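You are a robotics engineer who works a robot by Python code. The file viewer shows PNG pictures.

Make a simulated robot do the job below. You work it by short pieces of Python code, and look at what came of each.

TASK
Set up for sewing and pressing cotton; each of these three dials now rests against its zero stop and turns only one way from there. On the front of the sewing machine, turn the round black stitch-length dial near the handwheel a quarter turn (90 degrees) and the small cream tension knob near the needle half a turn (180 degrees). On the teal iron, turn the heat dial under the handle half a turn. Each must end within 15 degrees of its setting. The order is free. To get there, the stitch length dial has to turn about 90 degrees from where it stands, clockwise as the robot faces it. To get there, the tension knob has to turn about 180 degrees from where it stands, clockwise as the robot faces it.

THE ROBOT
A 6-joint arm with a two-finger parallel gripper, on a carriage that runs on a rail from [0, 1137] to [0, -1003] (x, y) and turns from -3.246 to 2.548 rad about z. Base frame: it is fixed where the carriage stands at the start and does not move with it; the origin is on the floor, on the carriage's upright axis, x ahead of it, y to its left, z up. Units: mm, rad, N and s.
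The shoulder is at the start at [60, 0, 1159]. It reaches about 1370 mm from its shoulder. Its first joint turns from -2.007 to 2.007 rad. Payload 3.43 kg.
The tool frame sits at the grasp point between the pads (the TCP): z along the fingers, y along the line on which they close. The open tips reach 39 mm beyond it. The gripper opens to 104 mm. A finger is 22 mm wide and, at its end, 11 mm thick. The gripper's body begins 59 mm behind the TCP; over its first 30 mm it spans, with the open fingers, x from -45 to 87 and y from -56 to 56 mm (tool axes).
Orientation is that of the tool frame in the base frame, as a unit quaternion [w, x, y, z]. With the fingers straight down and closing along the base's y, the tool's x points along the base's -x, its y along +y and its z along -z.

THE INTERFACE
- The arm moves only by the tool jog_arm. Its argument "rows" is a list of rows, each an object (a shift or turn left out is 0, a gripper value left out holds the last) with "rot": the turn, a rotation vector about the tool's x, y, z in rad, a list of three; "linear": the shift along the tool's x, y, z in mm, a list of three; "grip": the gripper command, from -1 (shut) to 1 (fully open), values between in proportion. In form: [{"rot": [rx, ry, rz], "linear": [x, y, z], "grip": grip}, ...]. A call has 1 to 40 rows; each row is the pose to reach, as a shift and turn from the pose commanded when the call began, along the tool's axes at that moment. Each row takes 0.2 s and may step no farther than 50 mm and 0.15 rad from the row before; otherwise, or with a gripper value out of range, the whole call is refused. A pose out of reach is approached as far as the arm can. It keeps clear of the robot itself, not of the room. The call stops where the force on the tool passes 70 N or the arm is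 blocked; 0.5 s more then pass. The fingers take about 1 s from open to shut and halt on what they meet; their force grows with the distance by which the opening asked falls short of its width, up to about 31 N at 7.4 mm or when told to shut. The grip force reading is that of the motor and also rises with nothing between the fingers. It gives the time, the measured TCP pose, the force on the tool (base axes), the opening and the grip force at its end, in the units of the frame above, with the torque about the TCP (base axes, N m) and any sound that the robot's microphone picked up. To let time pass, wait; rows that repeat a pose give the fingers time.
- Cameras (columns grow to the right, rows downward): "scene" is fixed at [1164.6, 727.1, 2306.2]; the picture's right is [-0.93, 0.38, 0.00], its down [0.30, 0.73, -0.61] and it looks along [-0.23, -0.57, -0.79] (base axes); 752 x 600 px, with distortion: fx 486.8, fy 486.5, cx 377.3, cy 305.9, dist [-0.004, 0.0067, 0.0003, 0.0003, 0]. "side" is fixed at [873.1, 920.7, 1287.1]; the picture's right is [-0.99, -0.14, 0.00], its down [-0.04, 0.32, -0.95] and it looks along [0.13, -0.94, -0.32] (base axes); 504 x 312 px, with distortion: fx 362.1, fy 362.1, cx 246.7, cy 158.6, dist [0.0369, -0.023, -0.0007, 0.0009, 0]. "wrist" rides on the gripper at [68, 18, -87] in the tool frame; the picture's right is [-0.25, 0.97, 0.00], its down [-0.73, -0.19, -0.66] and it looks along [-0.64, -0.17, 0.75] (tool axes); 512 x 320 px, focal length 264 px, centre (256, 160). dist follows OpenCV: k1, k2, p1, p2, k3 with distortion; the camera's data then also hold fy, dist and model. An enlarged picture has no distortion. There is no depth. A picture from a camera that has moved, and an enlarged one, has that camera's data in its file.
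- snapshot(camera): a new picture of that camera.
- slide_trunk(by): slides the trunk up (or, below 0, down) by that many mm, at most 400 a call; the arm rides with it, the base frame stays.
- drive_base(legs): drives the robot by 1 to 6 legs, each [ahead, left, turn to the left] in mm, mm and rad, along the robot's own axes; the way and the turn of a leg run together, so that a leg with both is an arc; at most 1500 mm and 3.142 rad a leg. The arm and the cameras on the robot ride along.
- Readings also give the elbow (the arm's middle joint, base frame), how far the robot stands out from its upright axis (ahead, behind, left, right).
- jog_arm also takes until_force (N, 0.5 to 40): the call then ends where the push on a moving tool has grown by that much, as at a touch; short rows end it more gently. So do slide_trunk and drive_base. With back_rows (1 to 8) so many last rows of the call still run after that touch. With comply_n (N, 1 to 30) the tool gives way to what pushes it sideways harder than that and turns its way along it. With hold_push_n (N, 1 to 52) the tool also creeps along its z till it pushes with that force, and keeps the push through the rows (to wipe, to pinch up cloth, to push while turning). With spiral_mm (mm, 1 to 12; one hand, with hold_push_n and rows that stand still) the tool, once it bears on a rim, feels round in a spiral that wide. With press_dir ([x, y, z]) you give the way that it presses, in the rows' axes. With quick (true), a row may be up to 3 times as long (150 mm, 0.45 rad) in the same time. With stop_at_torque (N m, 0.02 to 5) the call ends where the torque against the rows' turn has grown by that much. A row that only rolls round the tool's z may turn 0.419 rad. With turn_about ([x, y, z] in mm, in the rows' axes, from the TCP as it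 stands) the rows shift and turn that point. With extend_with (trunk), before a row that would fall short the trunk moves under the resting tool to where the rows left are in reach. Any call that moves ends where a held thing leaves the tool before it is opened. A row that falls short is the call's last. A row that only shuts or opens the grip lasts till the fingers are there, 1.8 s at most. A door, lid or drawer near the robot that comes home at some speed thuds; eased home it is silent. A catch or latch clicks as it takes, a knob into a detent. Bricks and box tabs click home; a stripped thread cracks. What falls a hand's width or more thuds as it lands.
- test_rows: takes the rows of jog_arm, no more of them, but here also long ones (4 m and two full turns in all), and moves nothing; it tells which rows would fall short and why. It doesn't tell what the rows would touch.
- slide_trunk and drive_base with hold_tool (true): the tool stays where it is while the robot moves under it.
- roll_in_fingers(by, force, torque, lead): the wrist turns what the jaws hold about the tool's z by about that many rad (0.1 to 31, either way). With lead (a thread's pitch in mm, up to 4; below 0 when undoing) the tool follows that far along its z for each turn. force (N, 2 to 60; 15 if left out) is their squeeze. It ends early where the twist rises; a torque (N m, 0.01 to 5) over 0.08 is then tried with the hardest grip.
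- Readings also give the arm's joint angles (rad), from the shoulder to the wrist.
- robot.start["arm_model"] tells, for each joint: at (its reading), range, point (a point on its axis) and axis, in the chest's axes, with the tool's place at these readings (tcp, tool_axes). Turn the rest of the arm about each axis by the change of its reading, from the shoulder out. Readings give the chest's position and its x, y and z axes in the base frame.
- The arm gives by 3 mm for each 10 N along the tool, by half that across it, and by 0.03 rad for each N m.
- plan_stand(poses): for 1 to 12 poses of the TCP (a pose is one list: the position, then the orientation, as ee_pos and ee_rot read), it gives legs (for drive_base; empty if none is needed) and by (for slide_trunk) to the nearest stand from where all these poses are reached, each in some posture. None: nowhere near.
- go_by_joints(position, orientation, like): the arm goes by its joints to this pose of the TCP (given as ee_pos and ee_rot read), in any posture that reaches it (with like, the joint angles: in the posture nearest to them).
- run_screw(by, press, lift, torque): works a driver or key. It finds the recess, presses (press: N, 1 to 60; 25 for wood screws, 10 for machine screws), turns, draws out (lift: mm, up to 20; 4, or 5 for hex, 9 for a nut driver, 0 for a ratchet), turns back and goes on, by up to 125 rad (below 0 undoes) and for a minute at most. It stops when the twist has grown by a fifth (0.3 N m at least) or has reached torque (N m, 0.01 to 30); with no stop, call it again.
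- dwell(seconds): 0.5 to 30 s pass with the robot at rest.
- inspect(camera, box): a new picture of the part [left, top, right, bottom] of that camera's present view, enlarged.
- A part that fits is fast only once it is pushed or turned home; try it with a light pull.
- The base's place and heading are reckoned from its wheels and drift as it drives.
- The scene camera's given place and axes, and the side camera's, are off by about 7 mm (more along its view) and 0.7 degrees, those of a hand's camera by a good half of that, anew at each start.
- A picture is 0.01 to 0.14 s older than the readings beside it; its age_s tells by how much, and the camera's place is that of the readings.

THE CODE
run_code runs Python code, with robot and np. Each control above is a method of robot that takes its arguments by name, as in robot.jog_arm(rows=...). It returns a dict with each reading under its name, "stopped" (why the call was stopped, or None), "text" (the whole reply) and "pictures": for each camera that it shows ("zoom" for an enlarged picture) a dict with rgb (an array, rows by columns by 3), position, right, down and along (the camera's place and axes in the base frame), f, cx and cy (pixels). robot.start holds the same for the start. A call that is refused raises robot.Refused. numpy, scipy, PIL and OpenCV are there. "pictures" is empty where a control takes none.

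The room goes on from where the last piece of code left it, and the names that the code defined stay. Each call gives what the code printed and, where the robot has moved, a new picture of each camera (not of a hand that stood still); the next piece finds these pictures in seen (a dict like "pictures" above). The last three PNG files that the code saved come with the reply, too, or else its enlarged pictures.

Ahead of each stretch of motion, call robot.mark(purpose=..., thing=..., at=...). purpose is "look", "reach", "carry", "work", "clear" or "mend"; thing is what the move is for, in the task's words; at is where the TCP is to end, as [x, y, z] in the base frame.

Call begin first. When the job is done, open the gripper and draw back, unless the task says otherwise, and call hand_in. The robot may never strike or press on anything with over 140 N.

Request:
begin()

```text
The code runs in /workdir/runs/start0.
time: 0.0
ee_pos: [968.2, 193.9, 1139.1]
ee_rot: [0.0, 0.0, 1.0, 0.0]
contact_force: [-0.3, 0.2, -0.3]
ft_torque: [-0.02, -0.02, 0.04]
grip_width: 104.0
grip_force: 0.0
joint angles: [-0.209, 0.819, 0.0, 1.407, 0.0, 0.916, 0.209]
elbow: [583.2, 111.9, 1597.4]
trunk travel left (down, up): [-774.0, 216.0]
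robot x, y, heading: [-1.9, -0.8, -0.002]
stands out: [1034.0, 280.0, 1367.0, 1233.0]
chest position: [-0.5, 0.3, 1159.5]
chest axes: [[1.0, 0.0, 0.0], [0.0, 1.0, 0.0], [0.0, 0.0, 1.0]]
at 0 s; pictures: scene, wrist, side
```

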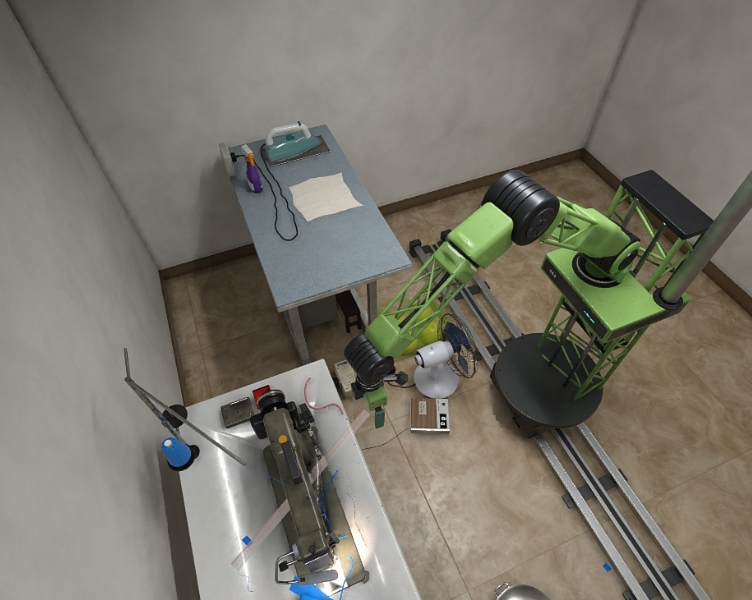

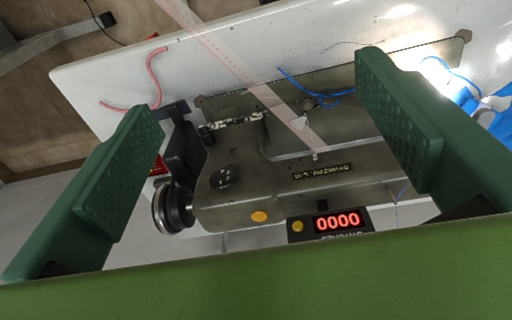

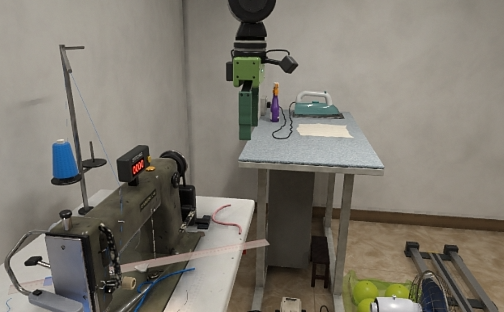

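```python
print(robot.start.keys())
print(robot.start['arm_model'])
for k,v in robot.start['pictures'].items():
    print(k,{a:b for a,b in v.items() if a!='rgb'})
a=robot.inspect(camera='side',box=[60,140,220,312])
b=robot.inspect(camera='scene',box=[250,110,345,175])
c=robot.inspect(camera='wrist',box=[150,70,390,240])
```

```text
dict_keys(['stopped', 'text', 'time', 'ee_pos', 'ee_rot', 'contact_force', 'ft_torque', 'grip_width', 'grip_force', 'joint angles', 'elbow', 'trunk travel left (down, up)', 'robot x, y, heading', 'stands out', 'chest position', 'chest axes', 'pictures', 'arm_model'])
{'at': [-0.21014, 0.81821, 0.0, 1.40656, 0.0, 0.91682, 0.21014], 'range': [[-1.95477, 1.95477], [-0.31416, 2.70526], [0.0, 0.0], [0.03491, 2.56563], [-2.86234, 2.86234], [-2.00713, 2.00713], [-3.00197, 3.00197]], 'point': [[60.0, 0.0, -100.0], [60.0, 0.0, 0.0], [207.8, 31.5, 141.5], [583.6, 111.7, 437.7], [725.5, 141.9, 385.0], [968.3, 193.7, 194.7], [968.3, 193.7, 124.7]], 'axis': [[0.0, 0.0, -1.0], [-0.2086, 0.978, 0.0], [0.0, 0.0, 0.0], [-0.2086, 0.978, 0.0], [0.7762, 0.1655, -0.6084], [-0.2086, 0.978, 0.0], [-0.0001, -0.0001, -1.0]], 'slides': [False, False, False, False, False, False, False], 'tcp': [968.3, 193.7, -19.8], 'tool_axes': [[-1.0, -0.0001, 0.0001], [-0.0001, 1.0, -0.0001], [-0.0001, -0.0001, -1.0]]}
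scene {'position': array([1164.6,  727.1, 2306.2]), 'right': array([-0.926 ,  0.3775,  0.    ]), 'down': array([ 0.2982,  0.7317, -0.613 ]), 'along': array([-0.2314, -0.5676, -0.7901]), 'f': 486.8, 'cx': 377.3, 'cy': 305.9, 'fy': 486.5, 'dist': array([-0.004 ,  0.0067,  0.0003,  0.0003,  0.    ]), 'model': 'radial', 'age_s': 0.037}
wrist {'position': array([ 900.6,  210.5, 1225.8]), 'right': array([2.534e-01, 9.673e-01, 3.000e-04]), 'down': array([ 0.7295, -0.1914,  0.6566]), 'along': array([ 0.6352, -0.1661, -0.7542]), 'f': 264.0, 'cx': 256.0, 'cy': 160.0, 'age_s': 0.028}
side {'position': array([ 873.1,  920.7, 1287.1]), 'right': array([-0.9904, -0.1381,  0.    ]), 'down': array([-0.0448,  0.3212, -0.9459]), 'along': array([ 0.1307, -0.9369, -0.3243]), 'f': 362.1, 'cx': 246.7, 'cy': 158.6, 'fy': 362.1, 'dist': array([ 0.0369, -0.023 , -0.0007,  0.0009,  0.    ]), 'model': 'radial', 'age_s': 0.073}
at 0 s; pictures: 002_zoom.png, 003_zoom.png, 004_zoom.png
```

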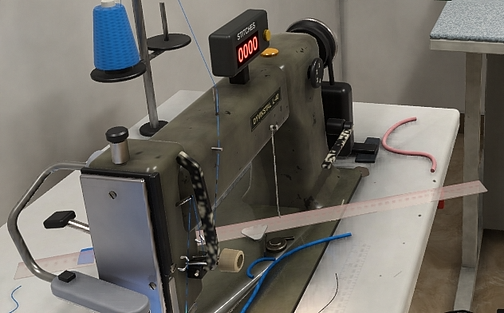

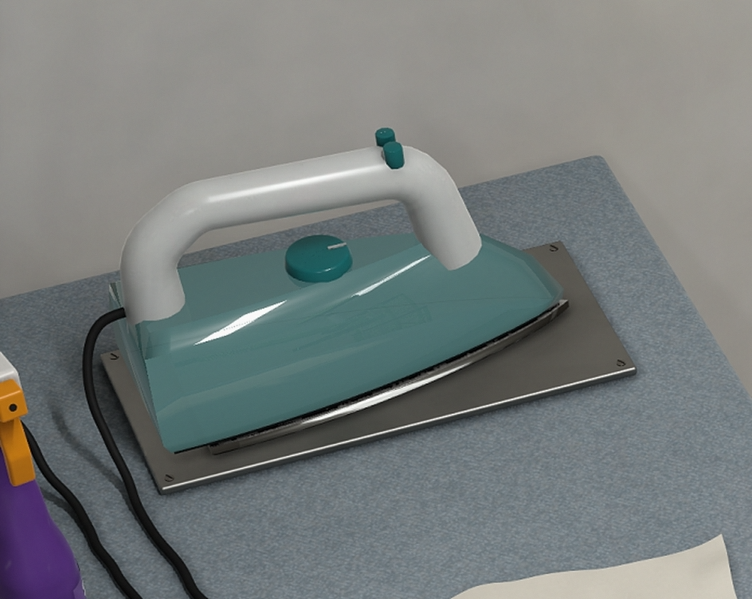

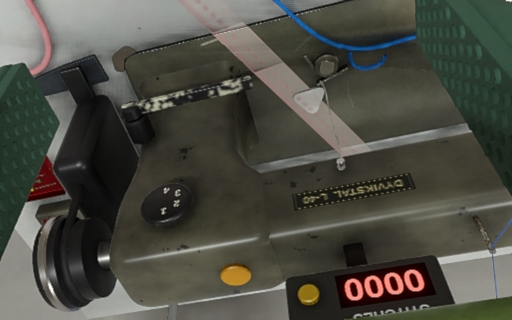

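```python
from PIL import Image
import numpy as np
Z={}
def zoom(cam,box,name,scale=2):
    r=robot.inspect(camera=cam,box=box)
    p=r['pictures']['zoom']; Z[name]=p
    im=Image.fromarray(p['rgb']); 
    if scale!=1: im=im.resize((im.width*scale,im.height*scale),Image.LANCZOS)
    im.save(name+'.png')
    print(name,p['rgb'].shape,{a:b for a,b in p.items() if a!='rgb'})
    return p
zoom('side',[90,230,170,300],'s_knob')
zoom('side',[145,150,215,210],'s_dial')
zoom('scene',[240,380,400,600],'c_mach',1)
```

```text
s_knob (313, 504, 3) {'position': array([ 873.1,  920.7, 1287.1]), 'right': array([-0.9904, -0.1381,  0.    ]), 'down': array([-0.0448,  0.3212, -0.9459]), 'along': array([ 0.1307, -0.9369, -0.3243]), 'f': 1626.2, 'cx': 773.4, 'cy': -319.2, 'age_s': 0.073}
s_dial (313, 504, 3) {'position': array([ 873.1,  920.7, 1287.1]), 'right': array([-0.9904, -0.1381,  0.    ]), 'down': array([-0.0448,  0.3212, -0.9459]), 'along': array([ 0.1307, -0.9369, -0.3243]), 'f': 1886.3, 'cx': 598.7, 'cy': 44.9, 'age_s': 0.073}
c_mach (599, 752, 3) {'position': array([1164.6,  727.1, 2306.2]), 'right': array([-0.926 ,  0.3775,  0.    ]), 'down': array([ 0.2982,  0.7317, -0.613 ]), 'along': array([-0.2314, -0.5676, -0.7901]), 'f': 1324.7, 'cx': 532.0, 'cy': -201.9, 'age_s': 0.037}
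at 0 s; pictures: s_knob.png, s_dial.png, c_mach.png
```

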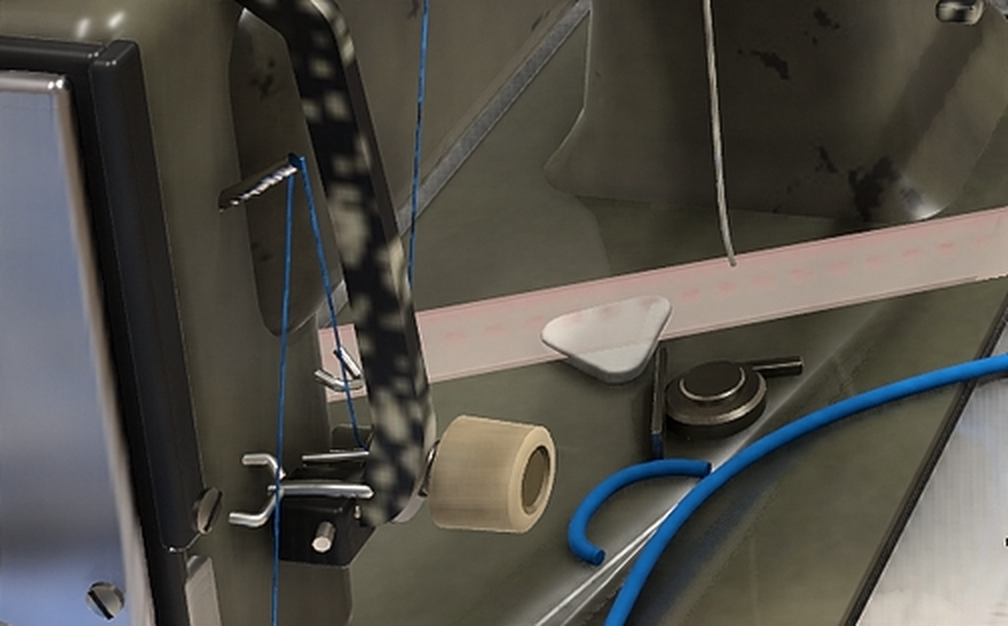

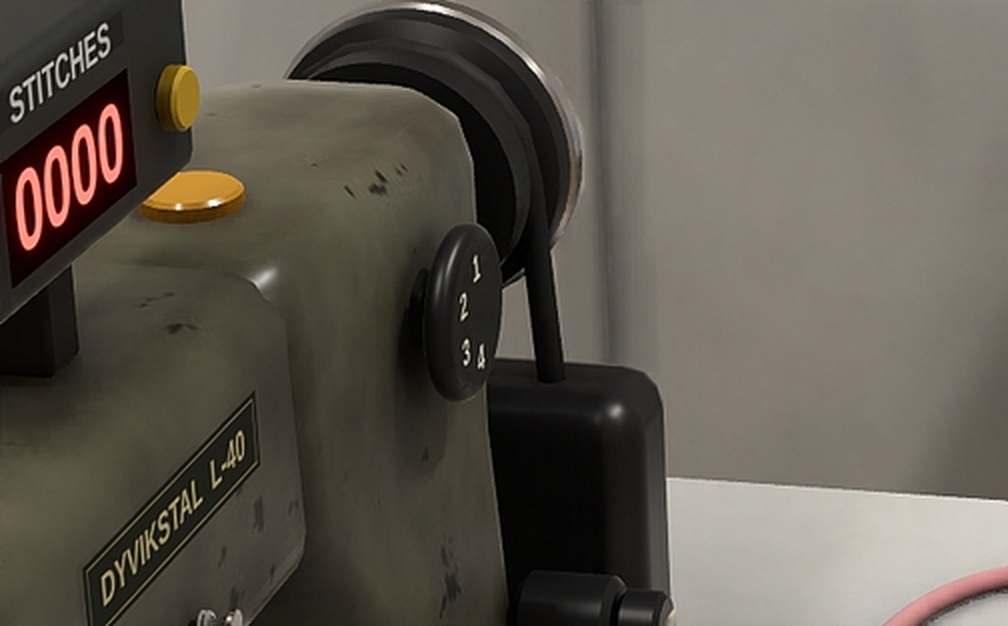

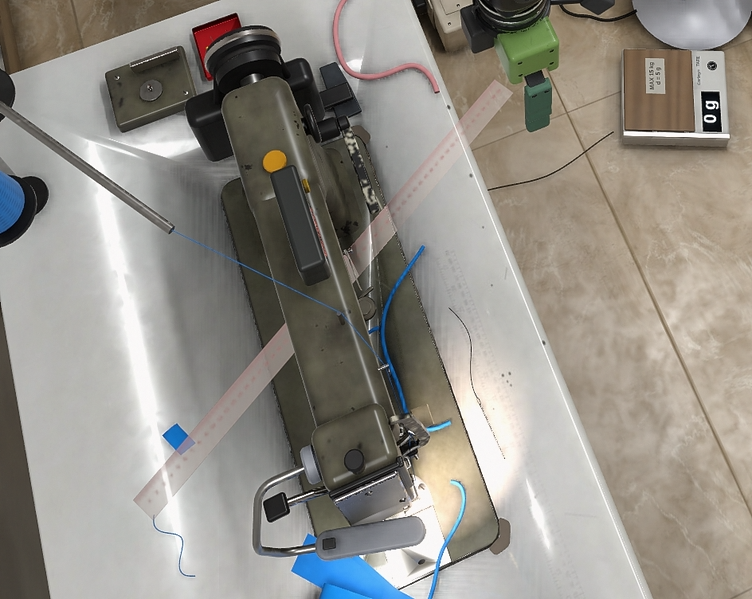

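```python
def ray(p,u,v,scale=1):
    if scale!=1:
        u=(u+0.5)/scale-0.5; v=(v+0.5)/scale-0.5
    x=(u-p['cx'])/p['f']; y=(v-p['cy'])/p.get('fy',p['f'])
    if 'dist' in p:
        import cv2
        K=np.array([[p['f'],0,p['cx']],[0,p['fy'],p['cy']],[0,0,1.]])
        x,y=cv2.undistortPoints(np.array([[[u,v]]],float),K,np.array(p['dist']))[0,0]
    d=np.array(p['along'])+x*np.array(p['right'])+y*np.array(p['down'])
    return np.array(p['position'],float),d/np.linalg.norm(d)
def tri(*rays):
    A=np.zeros((3,3));b=np.zeros(3)
    for o,d in rays:
        M=np.eye(3)-np.outer(d,d);A+=M;b+=M@o
    X=np.linalg.solve(A,b)
    return X.round(1),[round(float(np.linalg.norm(np.cross(X-o,d))),1) for o,d in rays]
def proj(p,X,scale=1):
    d=np.array(X,float)-np.array(p['position'])
    z=d@np.array(p['along'])
    u=p['cx']+p['f']*(d@np.array(p['right']))/z; v=p['cy']+p.get('fy',p['f'])*(d@np.array(p['down']))/z
    return np.stack([(u+.5)*scale-.5,(v+.5)*scale-.5],-1)
def onplane(r,n,c):
    o,d=r;n=np.array(n,float);t=(c-o@n)/(d@n);return (o+t*d).round(1)
zoom('wrist',[190,150,290,230],'w_dial')
zoom('wrist',[340,20,512,220],'w_left')
zoom('side',[285,80,350,125],'s_iron')
```

```text
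w_dial (320, 512, 3) {'position': array([ 900.6,  210.5, 1225.8]), 'right': array([2.534e-01, 9.673e-01, 3.000e-04]), 'down': array([ 0.7295, -0.1914,  0.6566]), 'along': array([ 0.6352, -0.1661, -0.7542]), 'f': 1056.1, 'cx': 320.0, 'cy': 40.0, 'age_s': 0.028}
w_left (320, 512, 3) {'position': array([ 900.6,  210.5, 1225.8]), 'right': array([2.534e-01, 9.673e-01, 3.000e-04]), 'down': array([ 0.7295, -0.1914,  0.6566]), 'along': array([ 0.6352, -0.1661, -0.7542]), 'f': 422.4, 'cx': 102.4, 'cy': 224.0, 'age_s': 0.028}
s_iron (313, 504, 3) {'position': array([ 873.1,  920.7, 1287.1]), 'right': array([-0.9904, -0.1381,  0.    ]), 'down': array([-0.0448,  0.3212, -0.9459]), 'along': array([ 0.1307, -0.9369, -0.3243]), 'f': 2519.6, 'cx': -238.6, 'cy': 545.4, 'age_s': 0.073}
at 0 s; pictures: w_dial.png, w_left.png, s_iron.png
```

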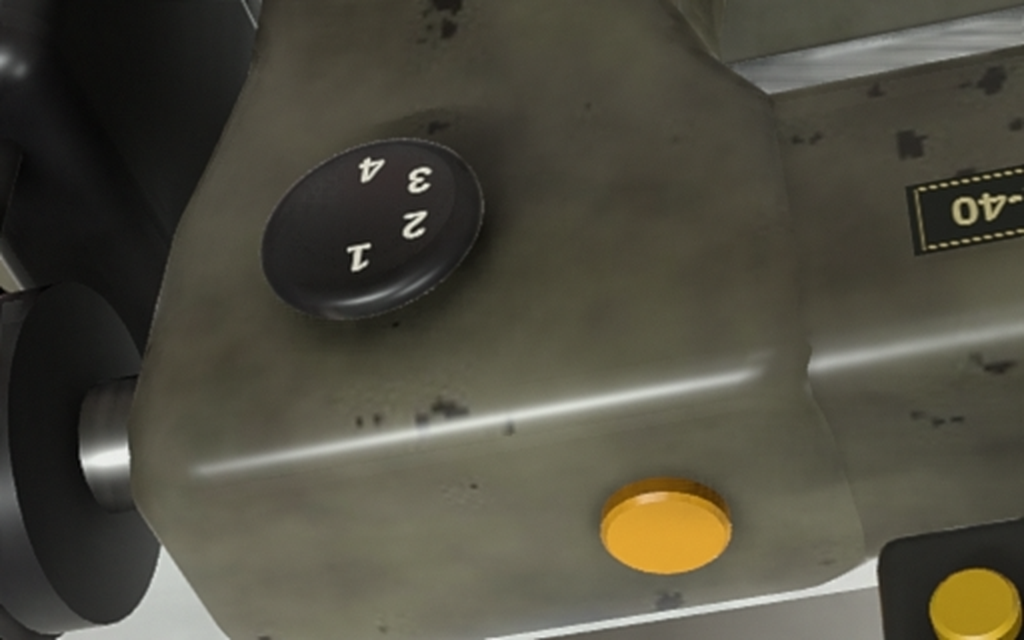

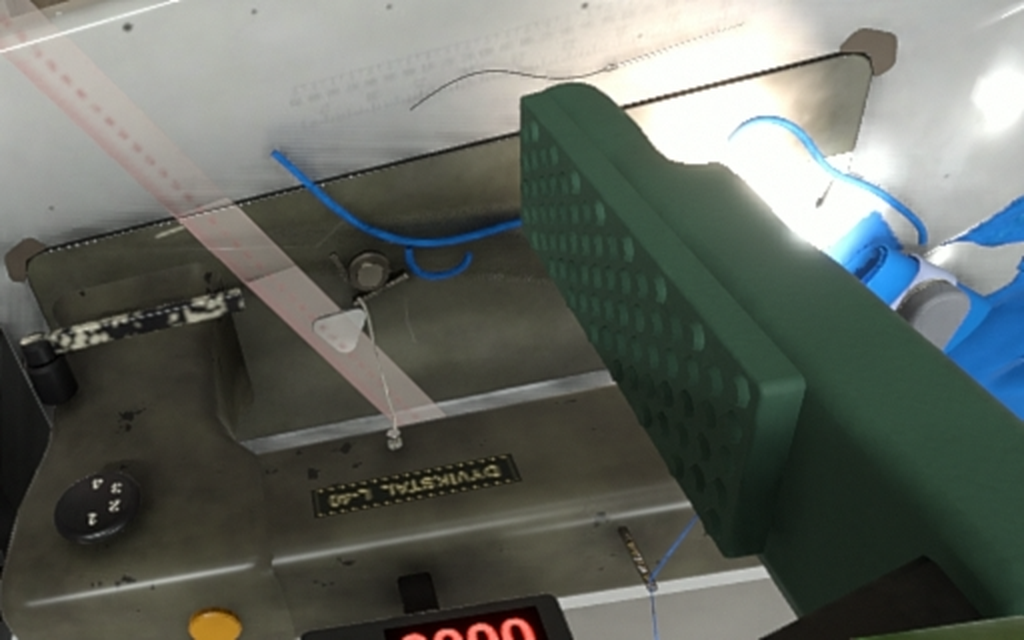

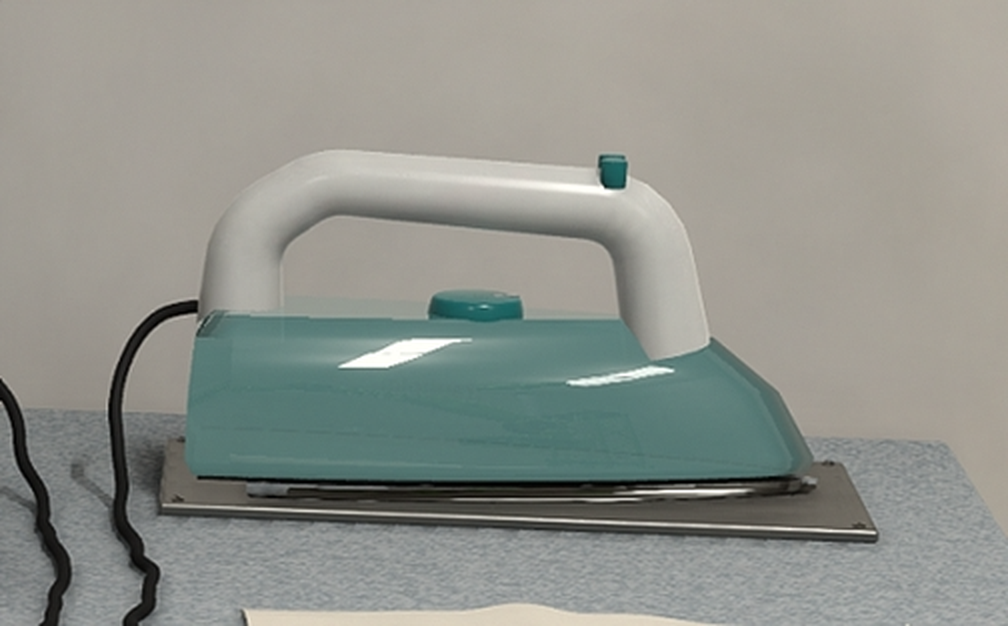

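```python
W=Z['w_dial'];S=Z['s_dial']
for n,w,s in [('1',(359,257),(476,268)),('2',(414,225),(463,307)),('3',(419,180),(466,352)),('4',(371,169),(481,357)),('orange',(666,532),(192,188)),('ybtn',(975,610),(184,98))]:
    print(n,tri(ray(W,*w,2),ray(S,*s,2)))
print('orange3',tri(ray(W,666,532,2),ray(S,192,188,2),ray(Z['c_mach'],274,160)))
zoom('scene',[300,505,365,570],'c_knob',1)
zoom('scene',[270,400,335,465],'c_dial',1)
zoom('scene',[255,115,335,172],'c_iron',1)
```

```text
1 (array([1170. ,   84.2,  942.1]), [0.5, 0.5])
2 (array([1170.2,   94.7,  936. ]), [0.5, 0.5])
3 (array([1170. ,   94.9,  923.9]), [0.7, 0.7])
4 (array([1169.9,   84.3,  918.1]), [0.8, 0.8])
orange (array([1221.2,  131.7,  978.3]), [0.2, 0.2])
ybtn (array([1196. ,  189.5, 1022.2]), [0.5, 0.5])
orange3 (array([1214.2,  128.3,  982.8]), [4.9, 8.9, 12.7])
c_knob (599, 752, 3) {'position': array([1164.6,  727.1, 2306.2]), 'right': array([-0.926 ,  0.3775,  0.    ]), 'down': array([ 0.2982,  0.7317, -0.613 ]), 'along': array([-0.2314, -0.5676, -0.7901]), 'f': 4484.8, 'cx': 789.0, 'cy': -1835.9, 'age_s': 0.037}
c_dial (599, 752, 3) {'position': array([1164.6,  727.1, 2306.2]), 'right': array([-0.926 ,  0.3775,  0.    ]), 'down': array([ 0.2982,  0.7317, -0.613 ]), 'along': array([-0.2314, -0.5676, -0.7901]), 'f': 4479.1, 'cx': 1064.6, 'cy': -866.2, 'age_s': 0.037}
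c_iron (599, 752, 3) {'position': array([1164.6,  727.1, 2306.2]), 'right': array([-0.926 ,  0.3775,  0.    ]), 'down': array([ 0.2982,  0.7317, -0.613 ]), 'along': array([-0.2314, -0.5676, -0.7901]), 'f': 4567.4, 'cx': 1149.1, 'cy': 1825.4, 'age_s': 0.037}
at 0 s; pictures: c_knob.png, c_dial.png, c_iron.png
```

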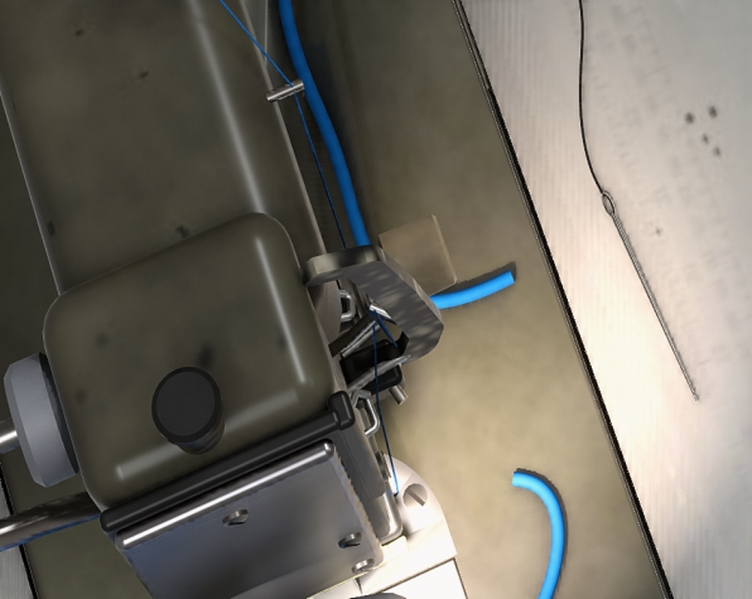

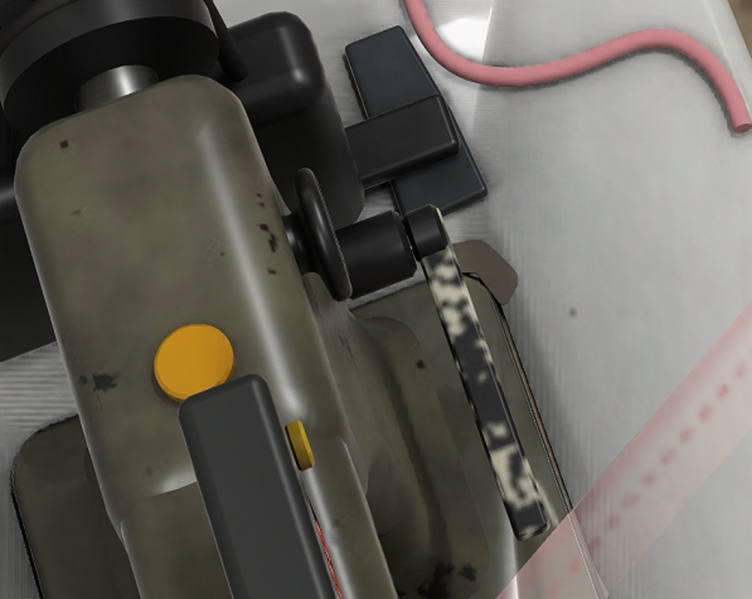

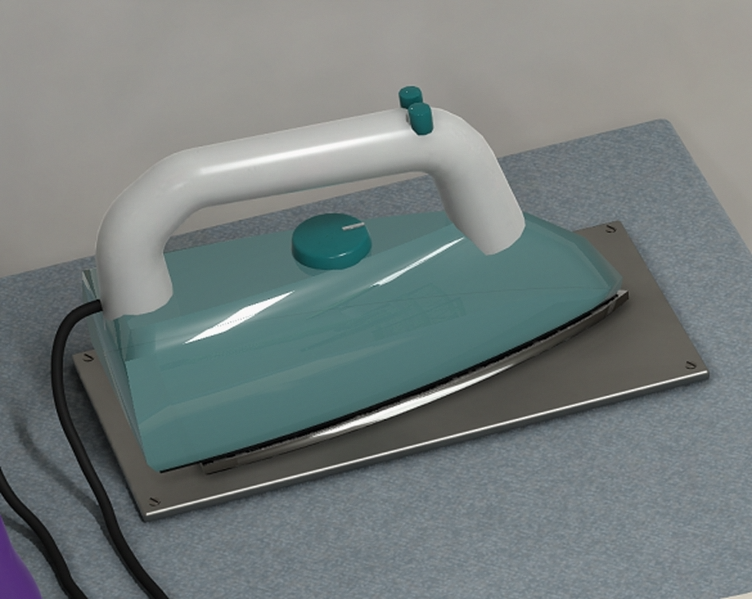

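```python
zoom('side',[180,0,340,150],'s_grip',2)
zoom('scene',[325,325,435,435],'c_grip',1)
zoom('side',[100,190,290,312],'s_table',2)
```

```text
s_grip (313, 504, 3) {'position': array([ 873.1,  920.7, 1287.1]), 'right': array([-0.9904, -0.1381,  0.    ]), 'down': array([-0.0448,  0.3212, -0.9459]), 'along': array([ 0.1307, -0.9369, -0.3243]), 'f': 760.2, 'cx': 224.2, 'cy': 330.4, 'age_s': 0.073}
c_grip (599, 752, 3) {'position': array([1164.6,  727.1, 2306.2]), 'right': array([-0.926 ,  0.3775,  0.    ]), 'down': array([ 0.2982,  0.7317, -0.613 ]), 'along': array([-0.2314, -0.5676, -0.7901]), 'f': 2647.4, 'cx': 361.4, 'cy': -103.8, 'age_s': 0.037}
s_table (313, 504, 3) {'position': array([ 873.1,  920.7, 1287.1]), 'right': array([-0.9904, -0.1381,  0.    ]), 'down': array([-0.0448,  0.3212, -0.9459]), 'along': array([ 0.1307, -0.9369, -0.3243]), 'f': 933.1, 'cx': 384.4, 'cy': -80.7, 'age_s': 0.073}
at 0 s; pictures: s_grip.png, c_grip.png, s_table.png
```

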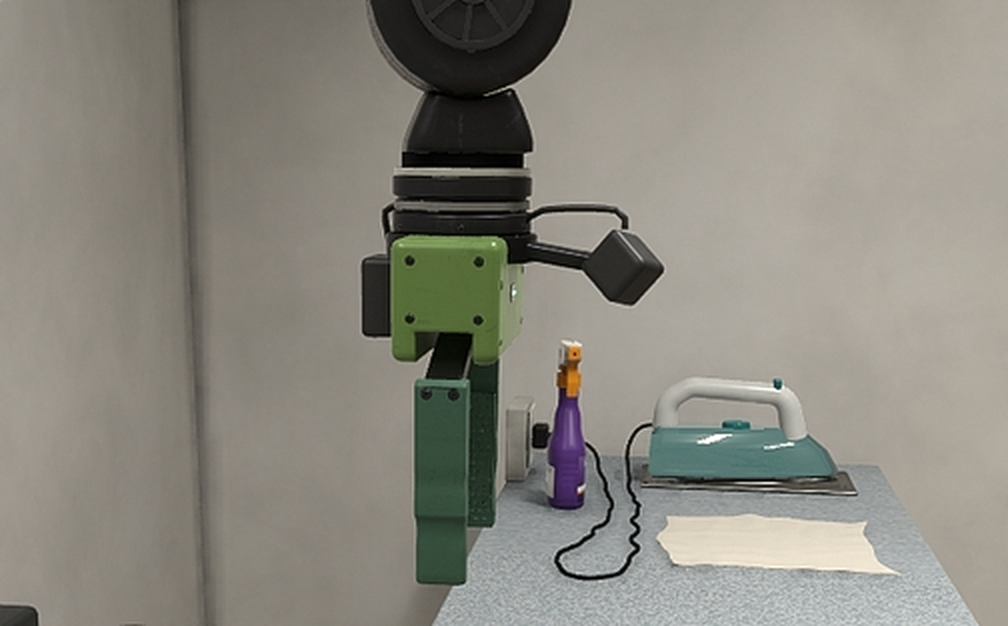

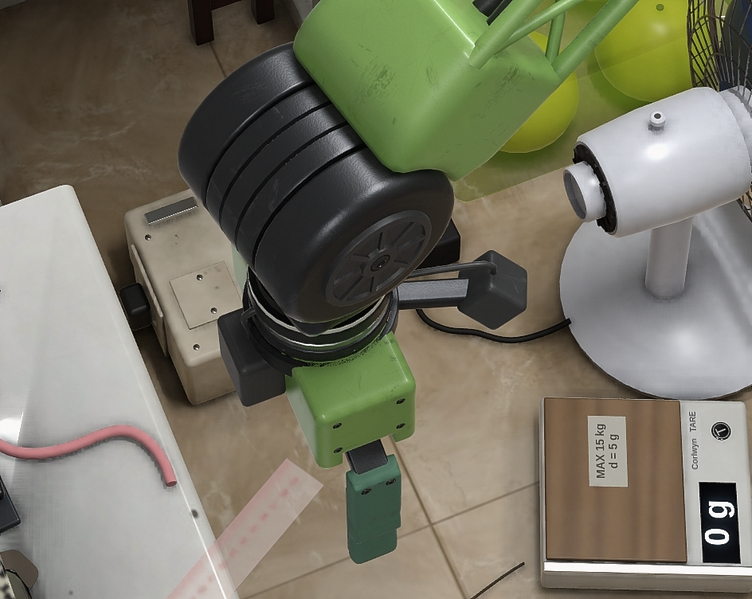

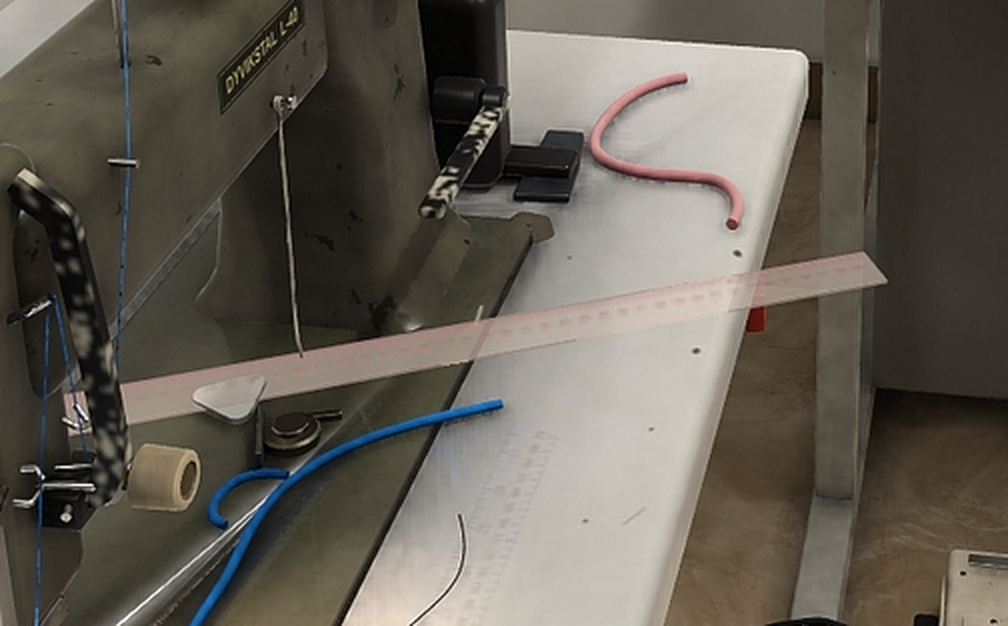

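```python
from scipy.spatial.transform import Rotation as Rot
from scipy.optimize import least_squares
SC={'c':1,'s':2,'w':2}
obs={
'n1':[('w_dial',359,257),('s_dial',476,268)],'n2':[('w_dial',414,225),('s_dial',463,307)],
'n3':[('w_dial',419,180),('s_dial',466,352)],'n4':[('w_dial',371,169),('s_dial',481,357)],
'orange':[('w_dial',666,532),('s_dial',192,188),('c_dial',195,361)],
'ybtn':[('w_dial',975,612),('s_dial',184,98),('c_dial',305,444)],
'blue':[('w_left',275,152),('s_table',501,404),('c_mach',423,247)],
'pink':[('s_table',733,224),('c_dial',742,128)],
'r1':[('s_table',864,252),('c_grip',288,459)],'r2':[('s_table',887,282),('c_grip',323,484)],
'thr':[('w_left',411,108),('s_table',461,515),('c_mach',449,308)],
'pin':[('s_table',137,163),('c_knob',302,85),('w_left',623,529)],
'knob':[('s_knob',537,478),('c_knob',446,247)],
'g1':[('s_grip',410,261),('c_grip',338,425)],'g2':[('s_grip',479,261),('c_grip',401,401)],
'g3':[('s_grip',410,319),('c_grip',338,450)],'g4':[('s_grip',478,320),('c_grip',400,426)],
'f1':[('s_grip',426,394),('c_grip',362,492)],'f2':[('s_grip',454,395),('c_grip',384,484)],
'tip':[('s_grip',441.5,583),('c_grip',376,557)],
'idial':[('s_iron',476,297),('c_iron',331,234)],
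'ibtn':[('s_iron',615,160),('c_iron',420,107)],
'p1':[('s_iron',160,506),('c_iron',143,513)],'p2':[('s_iron',877,533),('c_iron',708,371)],'p3':[('s_iron',843,462),('c_iron',619,221)],
'sc1':[('s_iron',178,497),('c_iron',154,501)],'sc2':[('s_iron',859,524),('c_iron',690,365)],'sc3':[('s_iron',829,463),('c_iron',610,229)],
'tc':[('s_iron',945,441),('c_iron',665,120)],
'spot':[('s_table',696,351),('w_left',127,27),('c_mach',472,175)],
}
def adj(p,c):
    q=dict(p);R=Rot.from_rotvec(c[3:]).as_matrix()
    q['position']=np.array(p['position'])+c[:3]
    for k in('right','down','along'):q[k]=R@np.array(p[k])
    return q
names=list(obs)
X0=np.array([tri(*[ray(Z[n],u,v,SC[n[0]]) for n,u,v in obs[k]])[0] for k in names])
ci={'c':0,'s':1,'w':2}
def res(x):
    C=x[:18].reshape(3,6);X=x[18:].reshape(-1,3);r=[]
    for i,k in enumerate(names):
        for n,u,v in obs[k]:
            r+=list((proj(adj(Z[n],C[ci[n[0]]]),X[i],SC[n[0]])-[u,v])/1.5)
    for j,s in enumerate([1,1,.55]):
        r+=list(C[j,:3]/(5*s))+list(C[j,3:]/(0.008*s))
    P=dict(zip(names,X))
    r+=list((P['tip']-[968.2,256.9,1100.1])/[0.7,1.5,1.5])
    r+=[((P['g1'][0]+P['g2'][0]+P['g3'][0]+P['g4'][0])/4-968.2)/0.7]
    r+=[(P['sc1'][2]-P['sc2'][2])/1,(P['sc3'][2]-P['sc2'][2])/1,(P['thr'][2]-P['spot'][2])/1]
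    return np.array(r)
sol=least_squares(res,np.r_[np.zeros(18),X0.ravel()],x_scale='jac',loss='soft_l1')
CAL=sol.x[:18].reshape(3,6);P=dict(zip(names,sol.x[18:].reshape(-1,3)))
np.set_printoptions(suppress=True,precision=4,linewidth=150)
print(CAL, np.abs(sol.fun).max())
for k in P:print(k,P[k].round(1))
```

```text
[[ 2.3402  1.0279 -0.804   0.0102 -0.0105 -0.0117]
 [ 1.1557  0.5356  1.659  -0.0076  0.0124 -0.0006]
 [-2.5013  1.1415 -2.6257 -0.     -0.0118  0.0071]] 75.95367217072742
n1 [1163.5   90.8  950.4]
n2 [1163.8  101.   944.2]
n3 [1163.6  101.1  932.5]
n4 [1163.4   90.9  927. ]
orange [1215.1  136.7  984.6]
ybtn [1191.   193.  1027.3]
blue [1092.9  203.9  760.1]
pink [1011.5   29.4  762.4]
r1 [937.7  41.2 759.2]
r2 [923.4  64.2 756.3]
thr [1089.  280.  758.]
pin [1173.4  366.4  965.8]
knob [1148.7  398.8  859.6]
g1 [ 983.4  249.8 1243. ]
g2 [ 953.5  250.3 1243.7]
g3 [ 983.6  249.8 1218.3]
g4 [ 953.6  250.1 1218.7]
f1 [ 975.5  259.2 1187. ]
f2 [ 964.3  259.5 1187. ]
tip [ 967.9  256.4 1100.6]
idial [  756.1 -1362.    913.6]
ibtn [  701.  -1354.7   977.1]
p1 [  890.8 -1293.2   827.4]
p2 [  581.8 -1288.9   829.4]
p3 [  581.4 -1434.1   831.6]
sc1 [  883.4 -1295.    831.5]
sc2 [  589.2 -1294.8   831.7]
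sc3 [  588.3 -1428.8   831.9]
tc [  523.8 -1524.1   826.2]
spot [1011.1  143.5  757.7]
at 0 s; pictures: none, as the robot has not moved
```

```python
for i,k in enumerate(names):
    rr=[(n,(proj(adj(Z[n],CAL[ci[n[0]]]),P[k],SC[n[0]])-[u,v]).round(1)) for n,u,v in obs[k]]
    if max(np.abs(r[1]).max() for r in rr)>2.5: print(k,rr)
obs['pin']=obs['pin'][:2]
sol=least_squares(res,sol.x,x_scale='jac',loss='soft_l1')
CAL=sol.x[:18].reshape(3,6);P=dict(zip(names,sol.x[18:].reshape(-1,3)))
print(CAL, np.abs(sol.fun).max())
for k in P:print(k,P[k].round(1))
def A(n): return adj(Z[n],CAL[ci[n[0]]])
def R_(n,u,v): return ray(A(n),u,v,SC[n[0]])
kz=P['knob'][2];ky=P['knob'][1]
print('knob top view',[onplane(R_('c_knob',*q),[0,0,1],kz) for q in [(434,212),(457,282),(379,233),(444,328),(432,296)]])
print('knob side view',[onplane(R_('s_knob',*q),[0,1,0],ky) for q in [(540,424),(520,533),(462,416),(440,526)]])
dz=P['n1'][2]/2+P['n4'][2]/2;dy=P['n1'][1]
print('dial top view',[onplane(R_('c_dial',*q),[0,0,1],dz) for q in [(303,168),(344,299),(335,230),(308,240),(290,245)]])
print('dial side view',[onplane(R_('s_dial',*q),[0,1,0],dy) for q in [(468,223),(460,401)]])
print('lever',tri(R_('s_table',432,208),R_('c_dial',533,530),R_('w_left',240,298)),tri(R_('s_table',495,90),R_('c_dial',425,225),R_('w_left',38,352)))
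print('guard',tri(R_('s_knob',425,415),R_('c_knob',444,328)))
```

```text
pin [('s_table', array([-0.2,  0.3])), ('c_knob', array([-2.9, -1.5])), ('w_left', array([113.9, -82.8]))]
f2 [('s_grip', array([-4.2,  0.3])), ('c_grip', array([ 2.1, -1. ]))]
[[ 1.0082  1.874   0.3412  0.0102 -0.0104 -0.0086]
 [-0.2706 -0.7396  2.7532 -0.0055  0.0123  0.0015]
 [ 2.2159  2.3767 -2.923  -0.0006 -0.004   0.0013]] 2.5886540085034917
n1 [1163.8   91.1  949.8]
n2 [1164.1  101.2  943.6]
n3 [1163.9  101.3  931.8]
n4 [1163.7   91.1  926.2]
orange [1215.5  136.5  983.6]
ybtn [1191.3  192.7 1026.6]
blue [1093.3  203.8  759.4]
pink [1012.    28.6  761. ]
r1 [938.1  40.2 757.8]
r2 [923.7  63.3 754.9]
thr [1089.3  279.8  757.3]
pin [1172.4  367.8  966.6]
knob [1148.2  399.3  859.8]
g1 [ 983.3  249.5 1242.7]
g2 [ 953.4  249.8 1243.3]
g3 [ 983.4  249.5 1218. ]
g4 [ 953.5  249.6 1218.4]
f1 [ 975.4  258.8 1186.8]
f2 [ 964.1  259.1 1186.7]
tip [ 967.9  256.2 1100.5]
idial [  759.1 -1372.6   907.9]
ibtn [  703.7 -1365.4   971.8]
p1 [  894.3 -1302.7   821.6]
p2 [  583.8 -1299.5   823.6]
p3 [  583.6 -1446.1   825.3]
sc1 [  886.8 -1304.7   825.6]
sc2 [  591.3 -1305.5   825.8]
sc3 [  590.7 -1440.3   825.8]
tc [  525.9 -1537.2   819.6]
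spot [1011.5  143.8  757.1]
knob top view [array([1148.1,  388.8,  859.8]), array([1148.4,  409.8,  859.8]), array([1165.3,  387.9,  859.8]), array([1156.3,  420.1,  859.8]), array([1156.6,  410.5,  859.8])]
knob side view [array([1146.4,  399.3,  873.1]), array([1153.2,  399.3,  845.8]), array([1163.1,  399.3,  873.1]), array([1170.6,  399.3,  845.4])]
dial top view [array([1166.6,   66.5,  938. ]), array([1167.5,  114.7,  938. ]), array([1163.3,   91.1,  938. ]), array([1172.3,   91. ,  938. ]), array([1178.2,   90.4,  938. ])]
dial side view [array([1165.3,   91.1,  961.6]), array([1169.8,   91.1,  914.1])]
lever (array([1132.8,  172.1,  840.4]), [0.8, 0.8, 1.2]) (array([1133.7,   59.5,  847. ]), [0.8, 0.5, 1.2])
guard (array([1156. ,  427. ,  894.2]), [0.7, 0.7])
at 0 s; pictures: none, as the robot has not moved
```

```python
AM=robot.start['arm_model']
q0=np.array(AM['at']);PT=np.array(AM['point']);AX=np.array(AM['axis']);RG=np.array(AM['range'])
def quat2R(q): return Rot.from_quat([q[1],q[2],q[3],q[0]]).as_matrix()
def R2quat(R):
    x,y,z,w=Rot.from_matrix(R).as_quat();return [w,x,y,z]
ST={'r':robot.start}
def chest(r=None):
    r=r or ST['r'];return np.array(r['chest position'],float),np.array(r['chest axes'],float).T
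def fk(q,ch=None,allp=False):
    cp,cR=ch or chest()
    R=np.eye(3);t=np.zeros(3);pts=[]
    for i in range(7):
        pts.append(cp+cR@(R@PT[i]+t))
        if i==2: continue
        Ri=Rot.from_rotvec(AX[i]/np.linalg.norm(AX[i])*(q[i]-q0[i])).as_matrix()
        t=R@(PT[i]-Ri@PT[i])+t;R=R@Ri
    p=cp+cR@(R@np.array(AM['tcp'])+t);Rt=Rot.from_matrix(cR@R@np.array(AM['tool_axes']).T).as_matrix()
    return (p,Rt,pts) if allp else (p,Rt)
IDX=[0,1,3,4,5,6]
def ik(p,R,qi,ch=None):
    def f(x):
        q=np.zeros(7);q[IDX]=x;a,b=fk(q,ch)
        return np.r_[(a-p)/300,Rot.from_matrix(b@R.T).as_rotvec()]
    s=least_squares(f,np.array(qi,float)[IDX]);q=np.zeros(7);q[IDX]=s.x
    return q,bool(s.cost<1e-8 and (q>=RG[:,0]-1e-6).all() and (q<=RG[:,1]+1e-6).all())
def Rz(a): return Rot.from_rotvec([0,0,a]).as_matrix()
RF=np.array([[0,0,-1],[0,1,0],[1,0,0.]]).T   # tool facing +X, camera below
CMD={'p':np.array(robot.start['ee_pos'],float),'R':quat2R(robot.start['ee_rot'])}
def g_of(w): return float(np.clip(w/52-1,-1,1))
def mkrows(poses,grips=None):
    rows=[]
    for i,(p,R) in enumerate(poses):
        row={'linear':(CMD['R'].T@(p-CMD['p'])).tolist(),'rot':Rot.from_matrix(CMD['R'].T@R).as_rotvec().tolist()}
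        if grips is not None and grips[i] is not None: row['grip']=g_of(grips[i])
        rows.append(row)
    return rows
def ease(n):
    s=np.arange(1,n+1)/n;return s*s*(3-2*s)
print('cam corner',onplane(R_('s_grip',663,268),[0,1,0],205),onplane(R_('s_grip',663,268),[0,1,0],225),tri(R_('s_grip',625,268),R_('c_grip',493,290)))
for nm,p,rolls in [('dial',[1090,91,938],[-np.pi/2,-np.pi/4,0,np.pi/4]),('knob',[1119,399,860],[-np.pi/2,0,np.pi/2])]:
    for a in rolls:
        print(nm,round(a,2),*ik(np.array(p,float),RF@Rz(a),[-.1,1,0,1.5,0,-1,a]))
qa=np.array(robot.start['joint angles'])
qb,_=ik(np.array([1085,91,938.]),RF@Rz(-np.pi/4),[-.1,1,0,1.5,0,-1,-.7])
poses=[fk(qa+(qb-qa)*s) for s in ease(20)]
for p,R in poses: print(p.round(0),(p+39*R[:,2]).round(0))
print(robot.test_rows(rows=mkrows(poses))['text'])
```

```text
cam corner [ 875.2  205.  1239. ] [ 875.1  225.  1240.4] (array([ 892.1,  213.4, 1239.2]), [0.0, 0.0])
dial -1.57 [-0.1107  1.193   0.      1.6899  0.1144 -1.3138 -1.5999] True
dial -0.79 [-0.1107  1.193   0.      1.6899  0.1144 -1.3138 -0.8145] True
dial 0 [-0.1107  1.193   0.      1.6899  0.1144 -1.3138 -0.0291] True
dial 0.79 [-0.1107  1.193   0.      1.6899  0.1144 -1.3138  0.7563] True
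knob -1.57 [-0.4409  1.3727  0.      1.3016  0.4861 -1.1512 -1.7828] True
knob 0 [-0.4409  1.3727  0.      1.3015  0.4861 -1.1512 -0.212 ] True
knob 1.57 [-0.4409  1.3727  0.      1.3015  0.4862 -1.1512  1.3588] True
[ 970.  193. 1135.] [ 971.  193. 1096.]
[ 978.  193. 1126.] [ 979.  193. 1087.]
[ 988.  193. 1112.] [ 992.  194. 1073.]
[1003.  192. 1094.] [1009.  193. 1055.]
[1019.  191. 1074.] [1028.  193. 1036.]
[1036.  188. 1053.] [1049.  191. 1016.]
[1054.  185. 1032.] [1070.  188.  997.]
[1070.  180. 1012.] [1090.  183.  979.]
[1085.  173.  995.] [1109.  177.  964.]
[1097.  165.  980.] [1124.  169.  952.]
[1106.  156.  968.] [1136.  160.  944.]
[1111.  146.  958.] [1144.  150.  938.]
[1113.  136.  951.] [1148.  139.  934.]
[1111.  126.  946.] [1148.  128.  933.]
[1108.  116.  942.] [1145.  118.  933.]
[1102.  108.  940.] [1140.  109.  934.]
[1096.  101.  939.] [1135.  102.  935.]
[1090.   96.  938.] [1129.   96.  937.]
[1086.   92.  938.] [1125.   92.  938.]
[1085.   91.  938.] [1124.   91.  938.]
every row is in reach
at 0 s; pictures: scene, wrist, side
```

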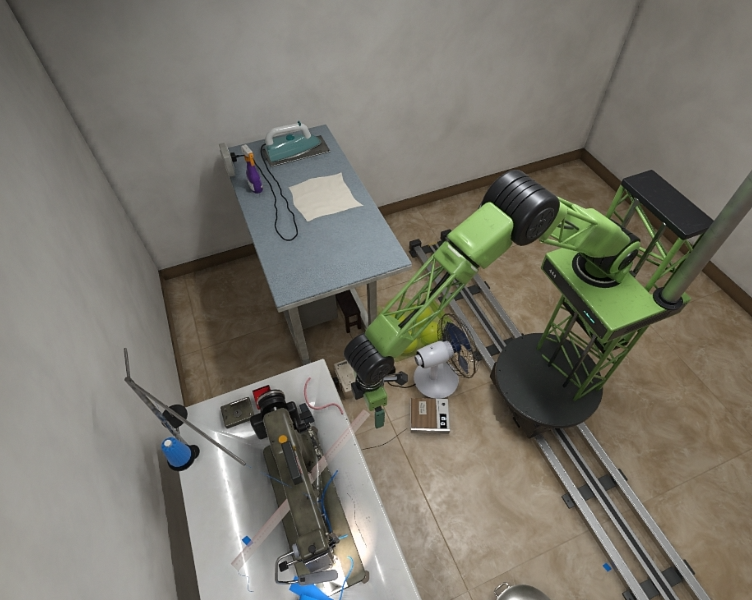

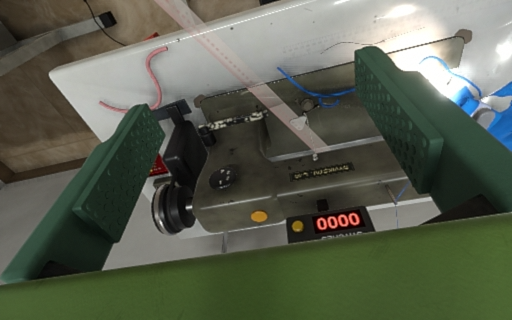

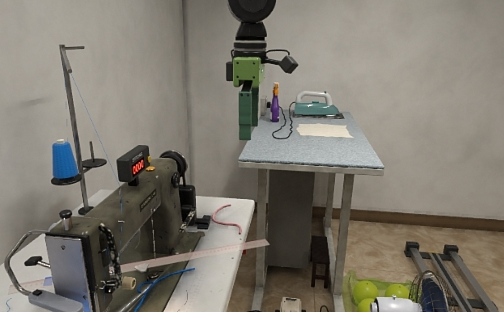

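```python
LOG=[]
def show(r):
    print({k:r.get(k) for k in ['stopped','time','ee_pos','ee_rot','contact_force','ft_torque','grip_width','grip_force','joint angles','chest position']})
def go(poses,grips=None,**kw):
    r=robot.jog_arm(rows=mkrows(poses,grips),**kw);ST['r']=r;LOG.append(r)
    if r['stopped'] is None: CMD['p'],CMD['R']=np.array(poses[-1][0],float),poses[-1][1]
    else:
        CMD['p'],CMD['R']=np.array(r['ee_pos'],float),quat2R(r['ee_rot']);print(r['text'])
    show(r)
    print('err',(np.array(r['ee_pos'])-poses[-1][0]).round(1),Rot.from_matrix(quat2R(r['ee_rot'])@poses[-1][1].T).as_rotvec().round(4))
    return r
def steps(poses):
    pp=[(CMD['p'],CMD['R'])]+list(poses)
    return max(np.linalg.norm(b[0]-a[0]) for a,b in zip(pp,pp[1:])),max(Rot.from_matrix(a[1].T@b[1]).magnitude() for a,b in zip(pp,pp[1:]))
def bez(pts,s):
    pts=[np.array(p,float) for p in pts]
    while len(pts)>1: pts=[a+(b-a)*s for a,b in zip(pts,pts[1:])]
    return pts[0]
def wristpath(qa,qb,pts,ss,sw=None):
    out=[];qs=[];q=qa.copy()
    for i,s in enumerate(ss):
        w=s if sw is None else sw[i]
        qq=qa+(qb-qa)*w;p=bez(pts,s)
        def f(x):
            t=qq.copy();t[[0,1,3]]=x;return fk(t)[0]-p
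        x=least_squares(f,q[[0,1,3]]).x;qq[[0,1,3]]=x;q=qq;out.append(fk(qq));qs.append(qq)
    return out,qs
R1=RF@Rz(-np.pi/2);p1=np.array([1095,91,938.])
qb,_=ik(p1,R1,[-.1,1,0,1.5,0,-1,-1.5])
poses,qs=wristpath(qa,qb,[CMD['p'],[1010,100,945],p1],ease(30))
poses[-1]=(p1,R1)
print(steps(poses))
assert steps(poses)[1]<0.15
robot.mark(purpose='reach',thing='stitch-length dial',at=[1134,91,938])
r=go(poses,[104+(70-104)*min(1,(i+1)/8) for i in range(30)])
```

```text
(np.float64(15.162361687859546), 0.11318440556062014)
{'stopped': None, 'time': 6.5, 'ee_pos': [1095.7, 91.1, 938.4], 'ee_rot': [0.5, -0.5, 0.501, -0.5], 'contact_force': [0.1, 0.3, -0.4], 'ft_torque': [0.02, 0.0, -0.03], 'grip_width': 69.8, 'grip_force': 0.1, 'joint angles': [-0.11, 1.194, 0.0, 1.679, 0.115, -1.302, -1.6], 'chest position': [-0.6, 0.3, 1159.6]}
err [0.7 0.1 0.4] [ 0.001  0.001 -0.001]
at 6 s; pictures: scene, wrist, side
```

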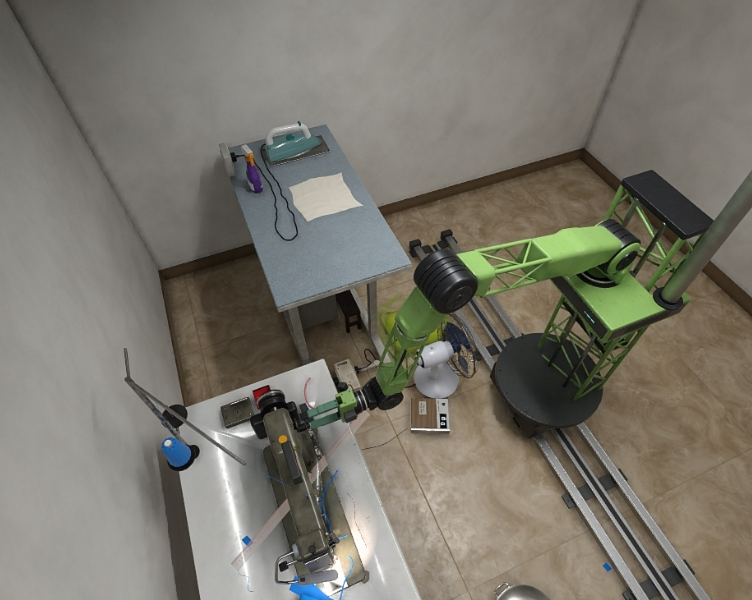

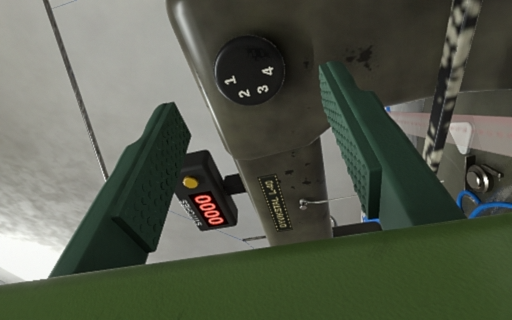

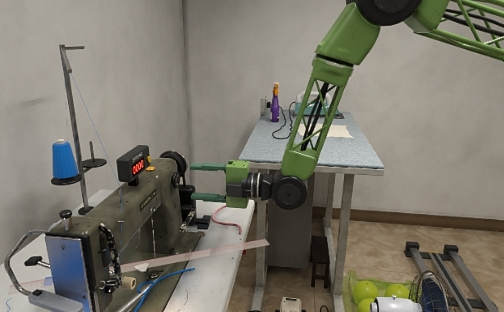

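```python
POSE={}
for n in Z: POSE[n]=(np.array(robot.start['ee_pos']),quat2R(robot.start['ee_rot']),104.)
_zoom=zoom
def zoom(cam,box,name,scale=None):
    scale=SC[name[0]]
    p=robot.inspect(camera=cam,box=box)['pictures']['zoom'];Z[name]=p
    im=Image.fromarray(p['rgb'])
    if scale!=1: im=im.resize((im.width*scale,im.height*scale),Image.LANCZOS)
    im.save(name+'.png')
    r=ST['r'];POSE[name]=(np.array(r['ee_pos']),quat2R(r['ee_rot']),r['grip_width'])
zoom('wrist',[145,15,355,146],'w_d2')
zoom('side',[160,150,240,210],'s_d2')
zoom('scene',[285,385,365,445],'c_d2')
```

```text
at 6 s; pictures: w_d2.png, s_d2.png, c_d2.png
```

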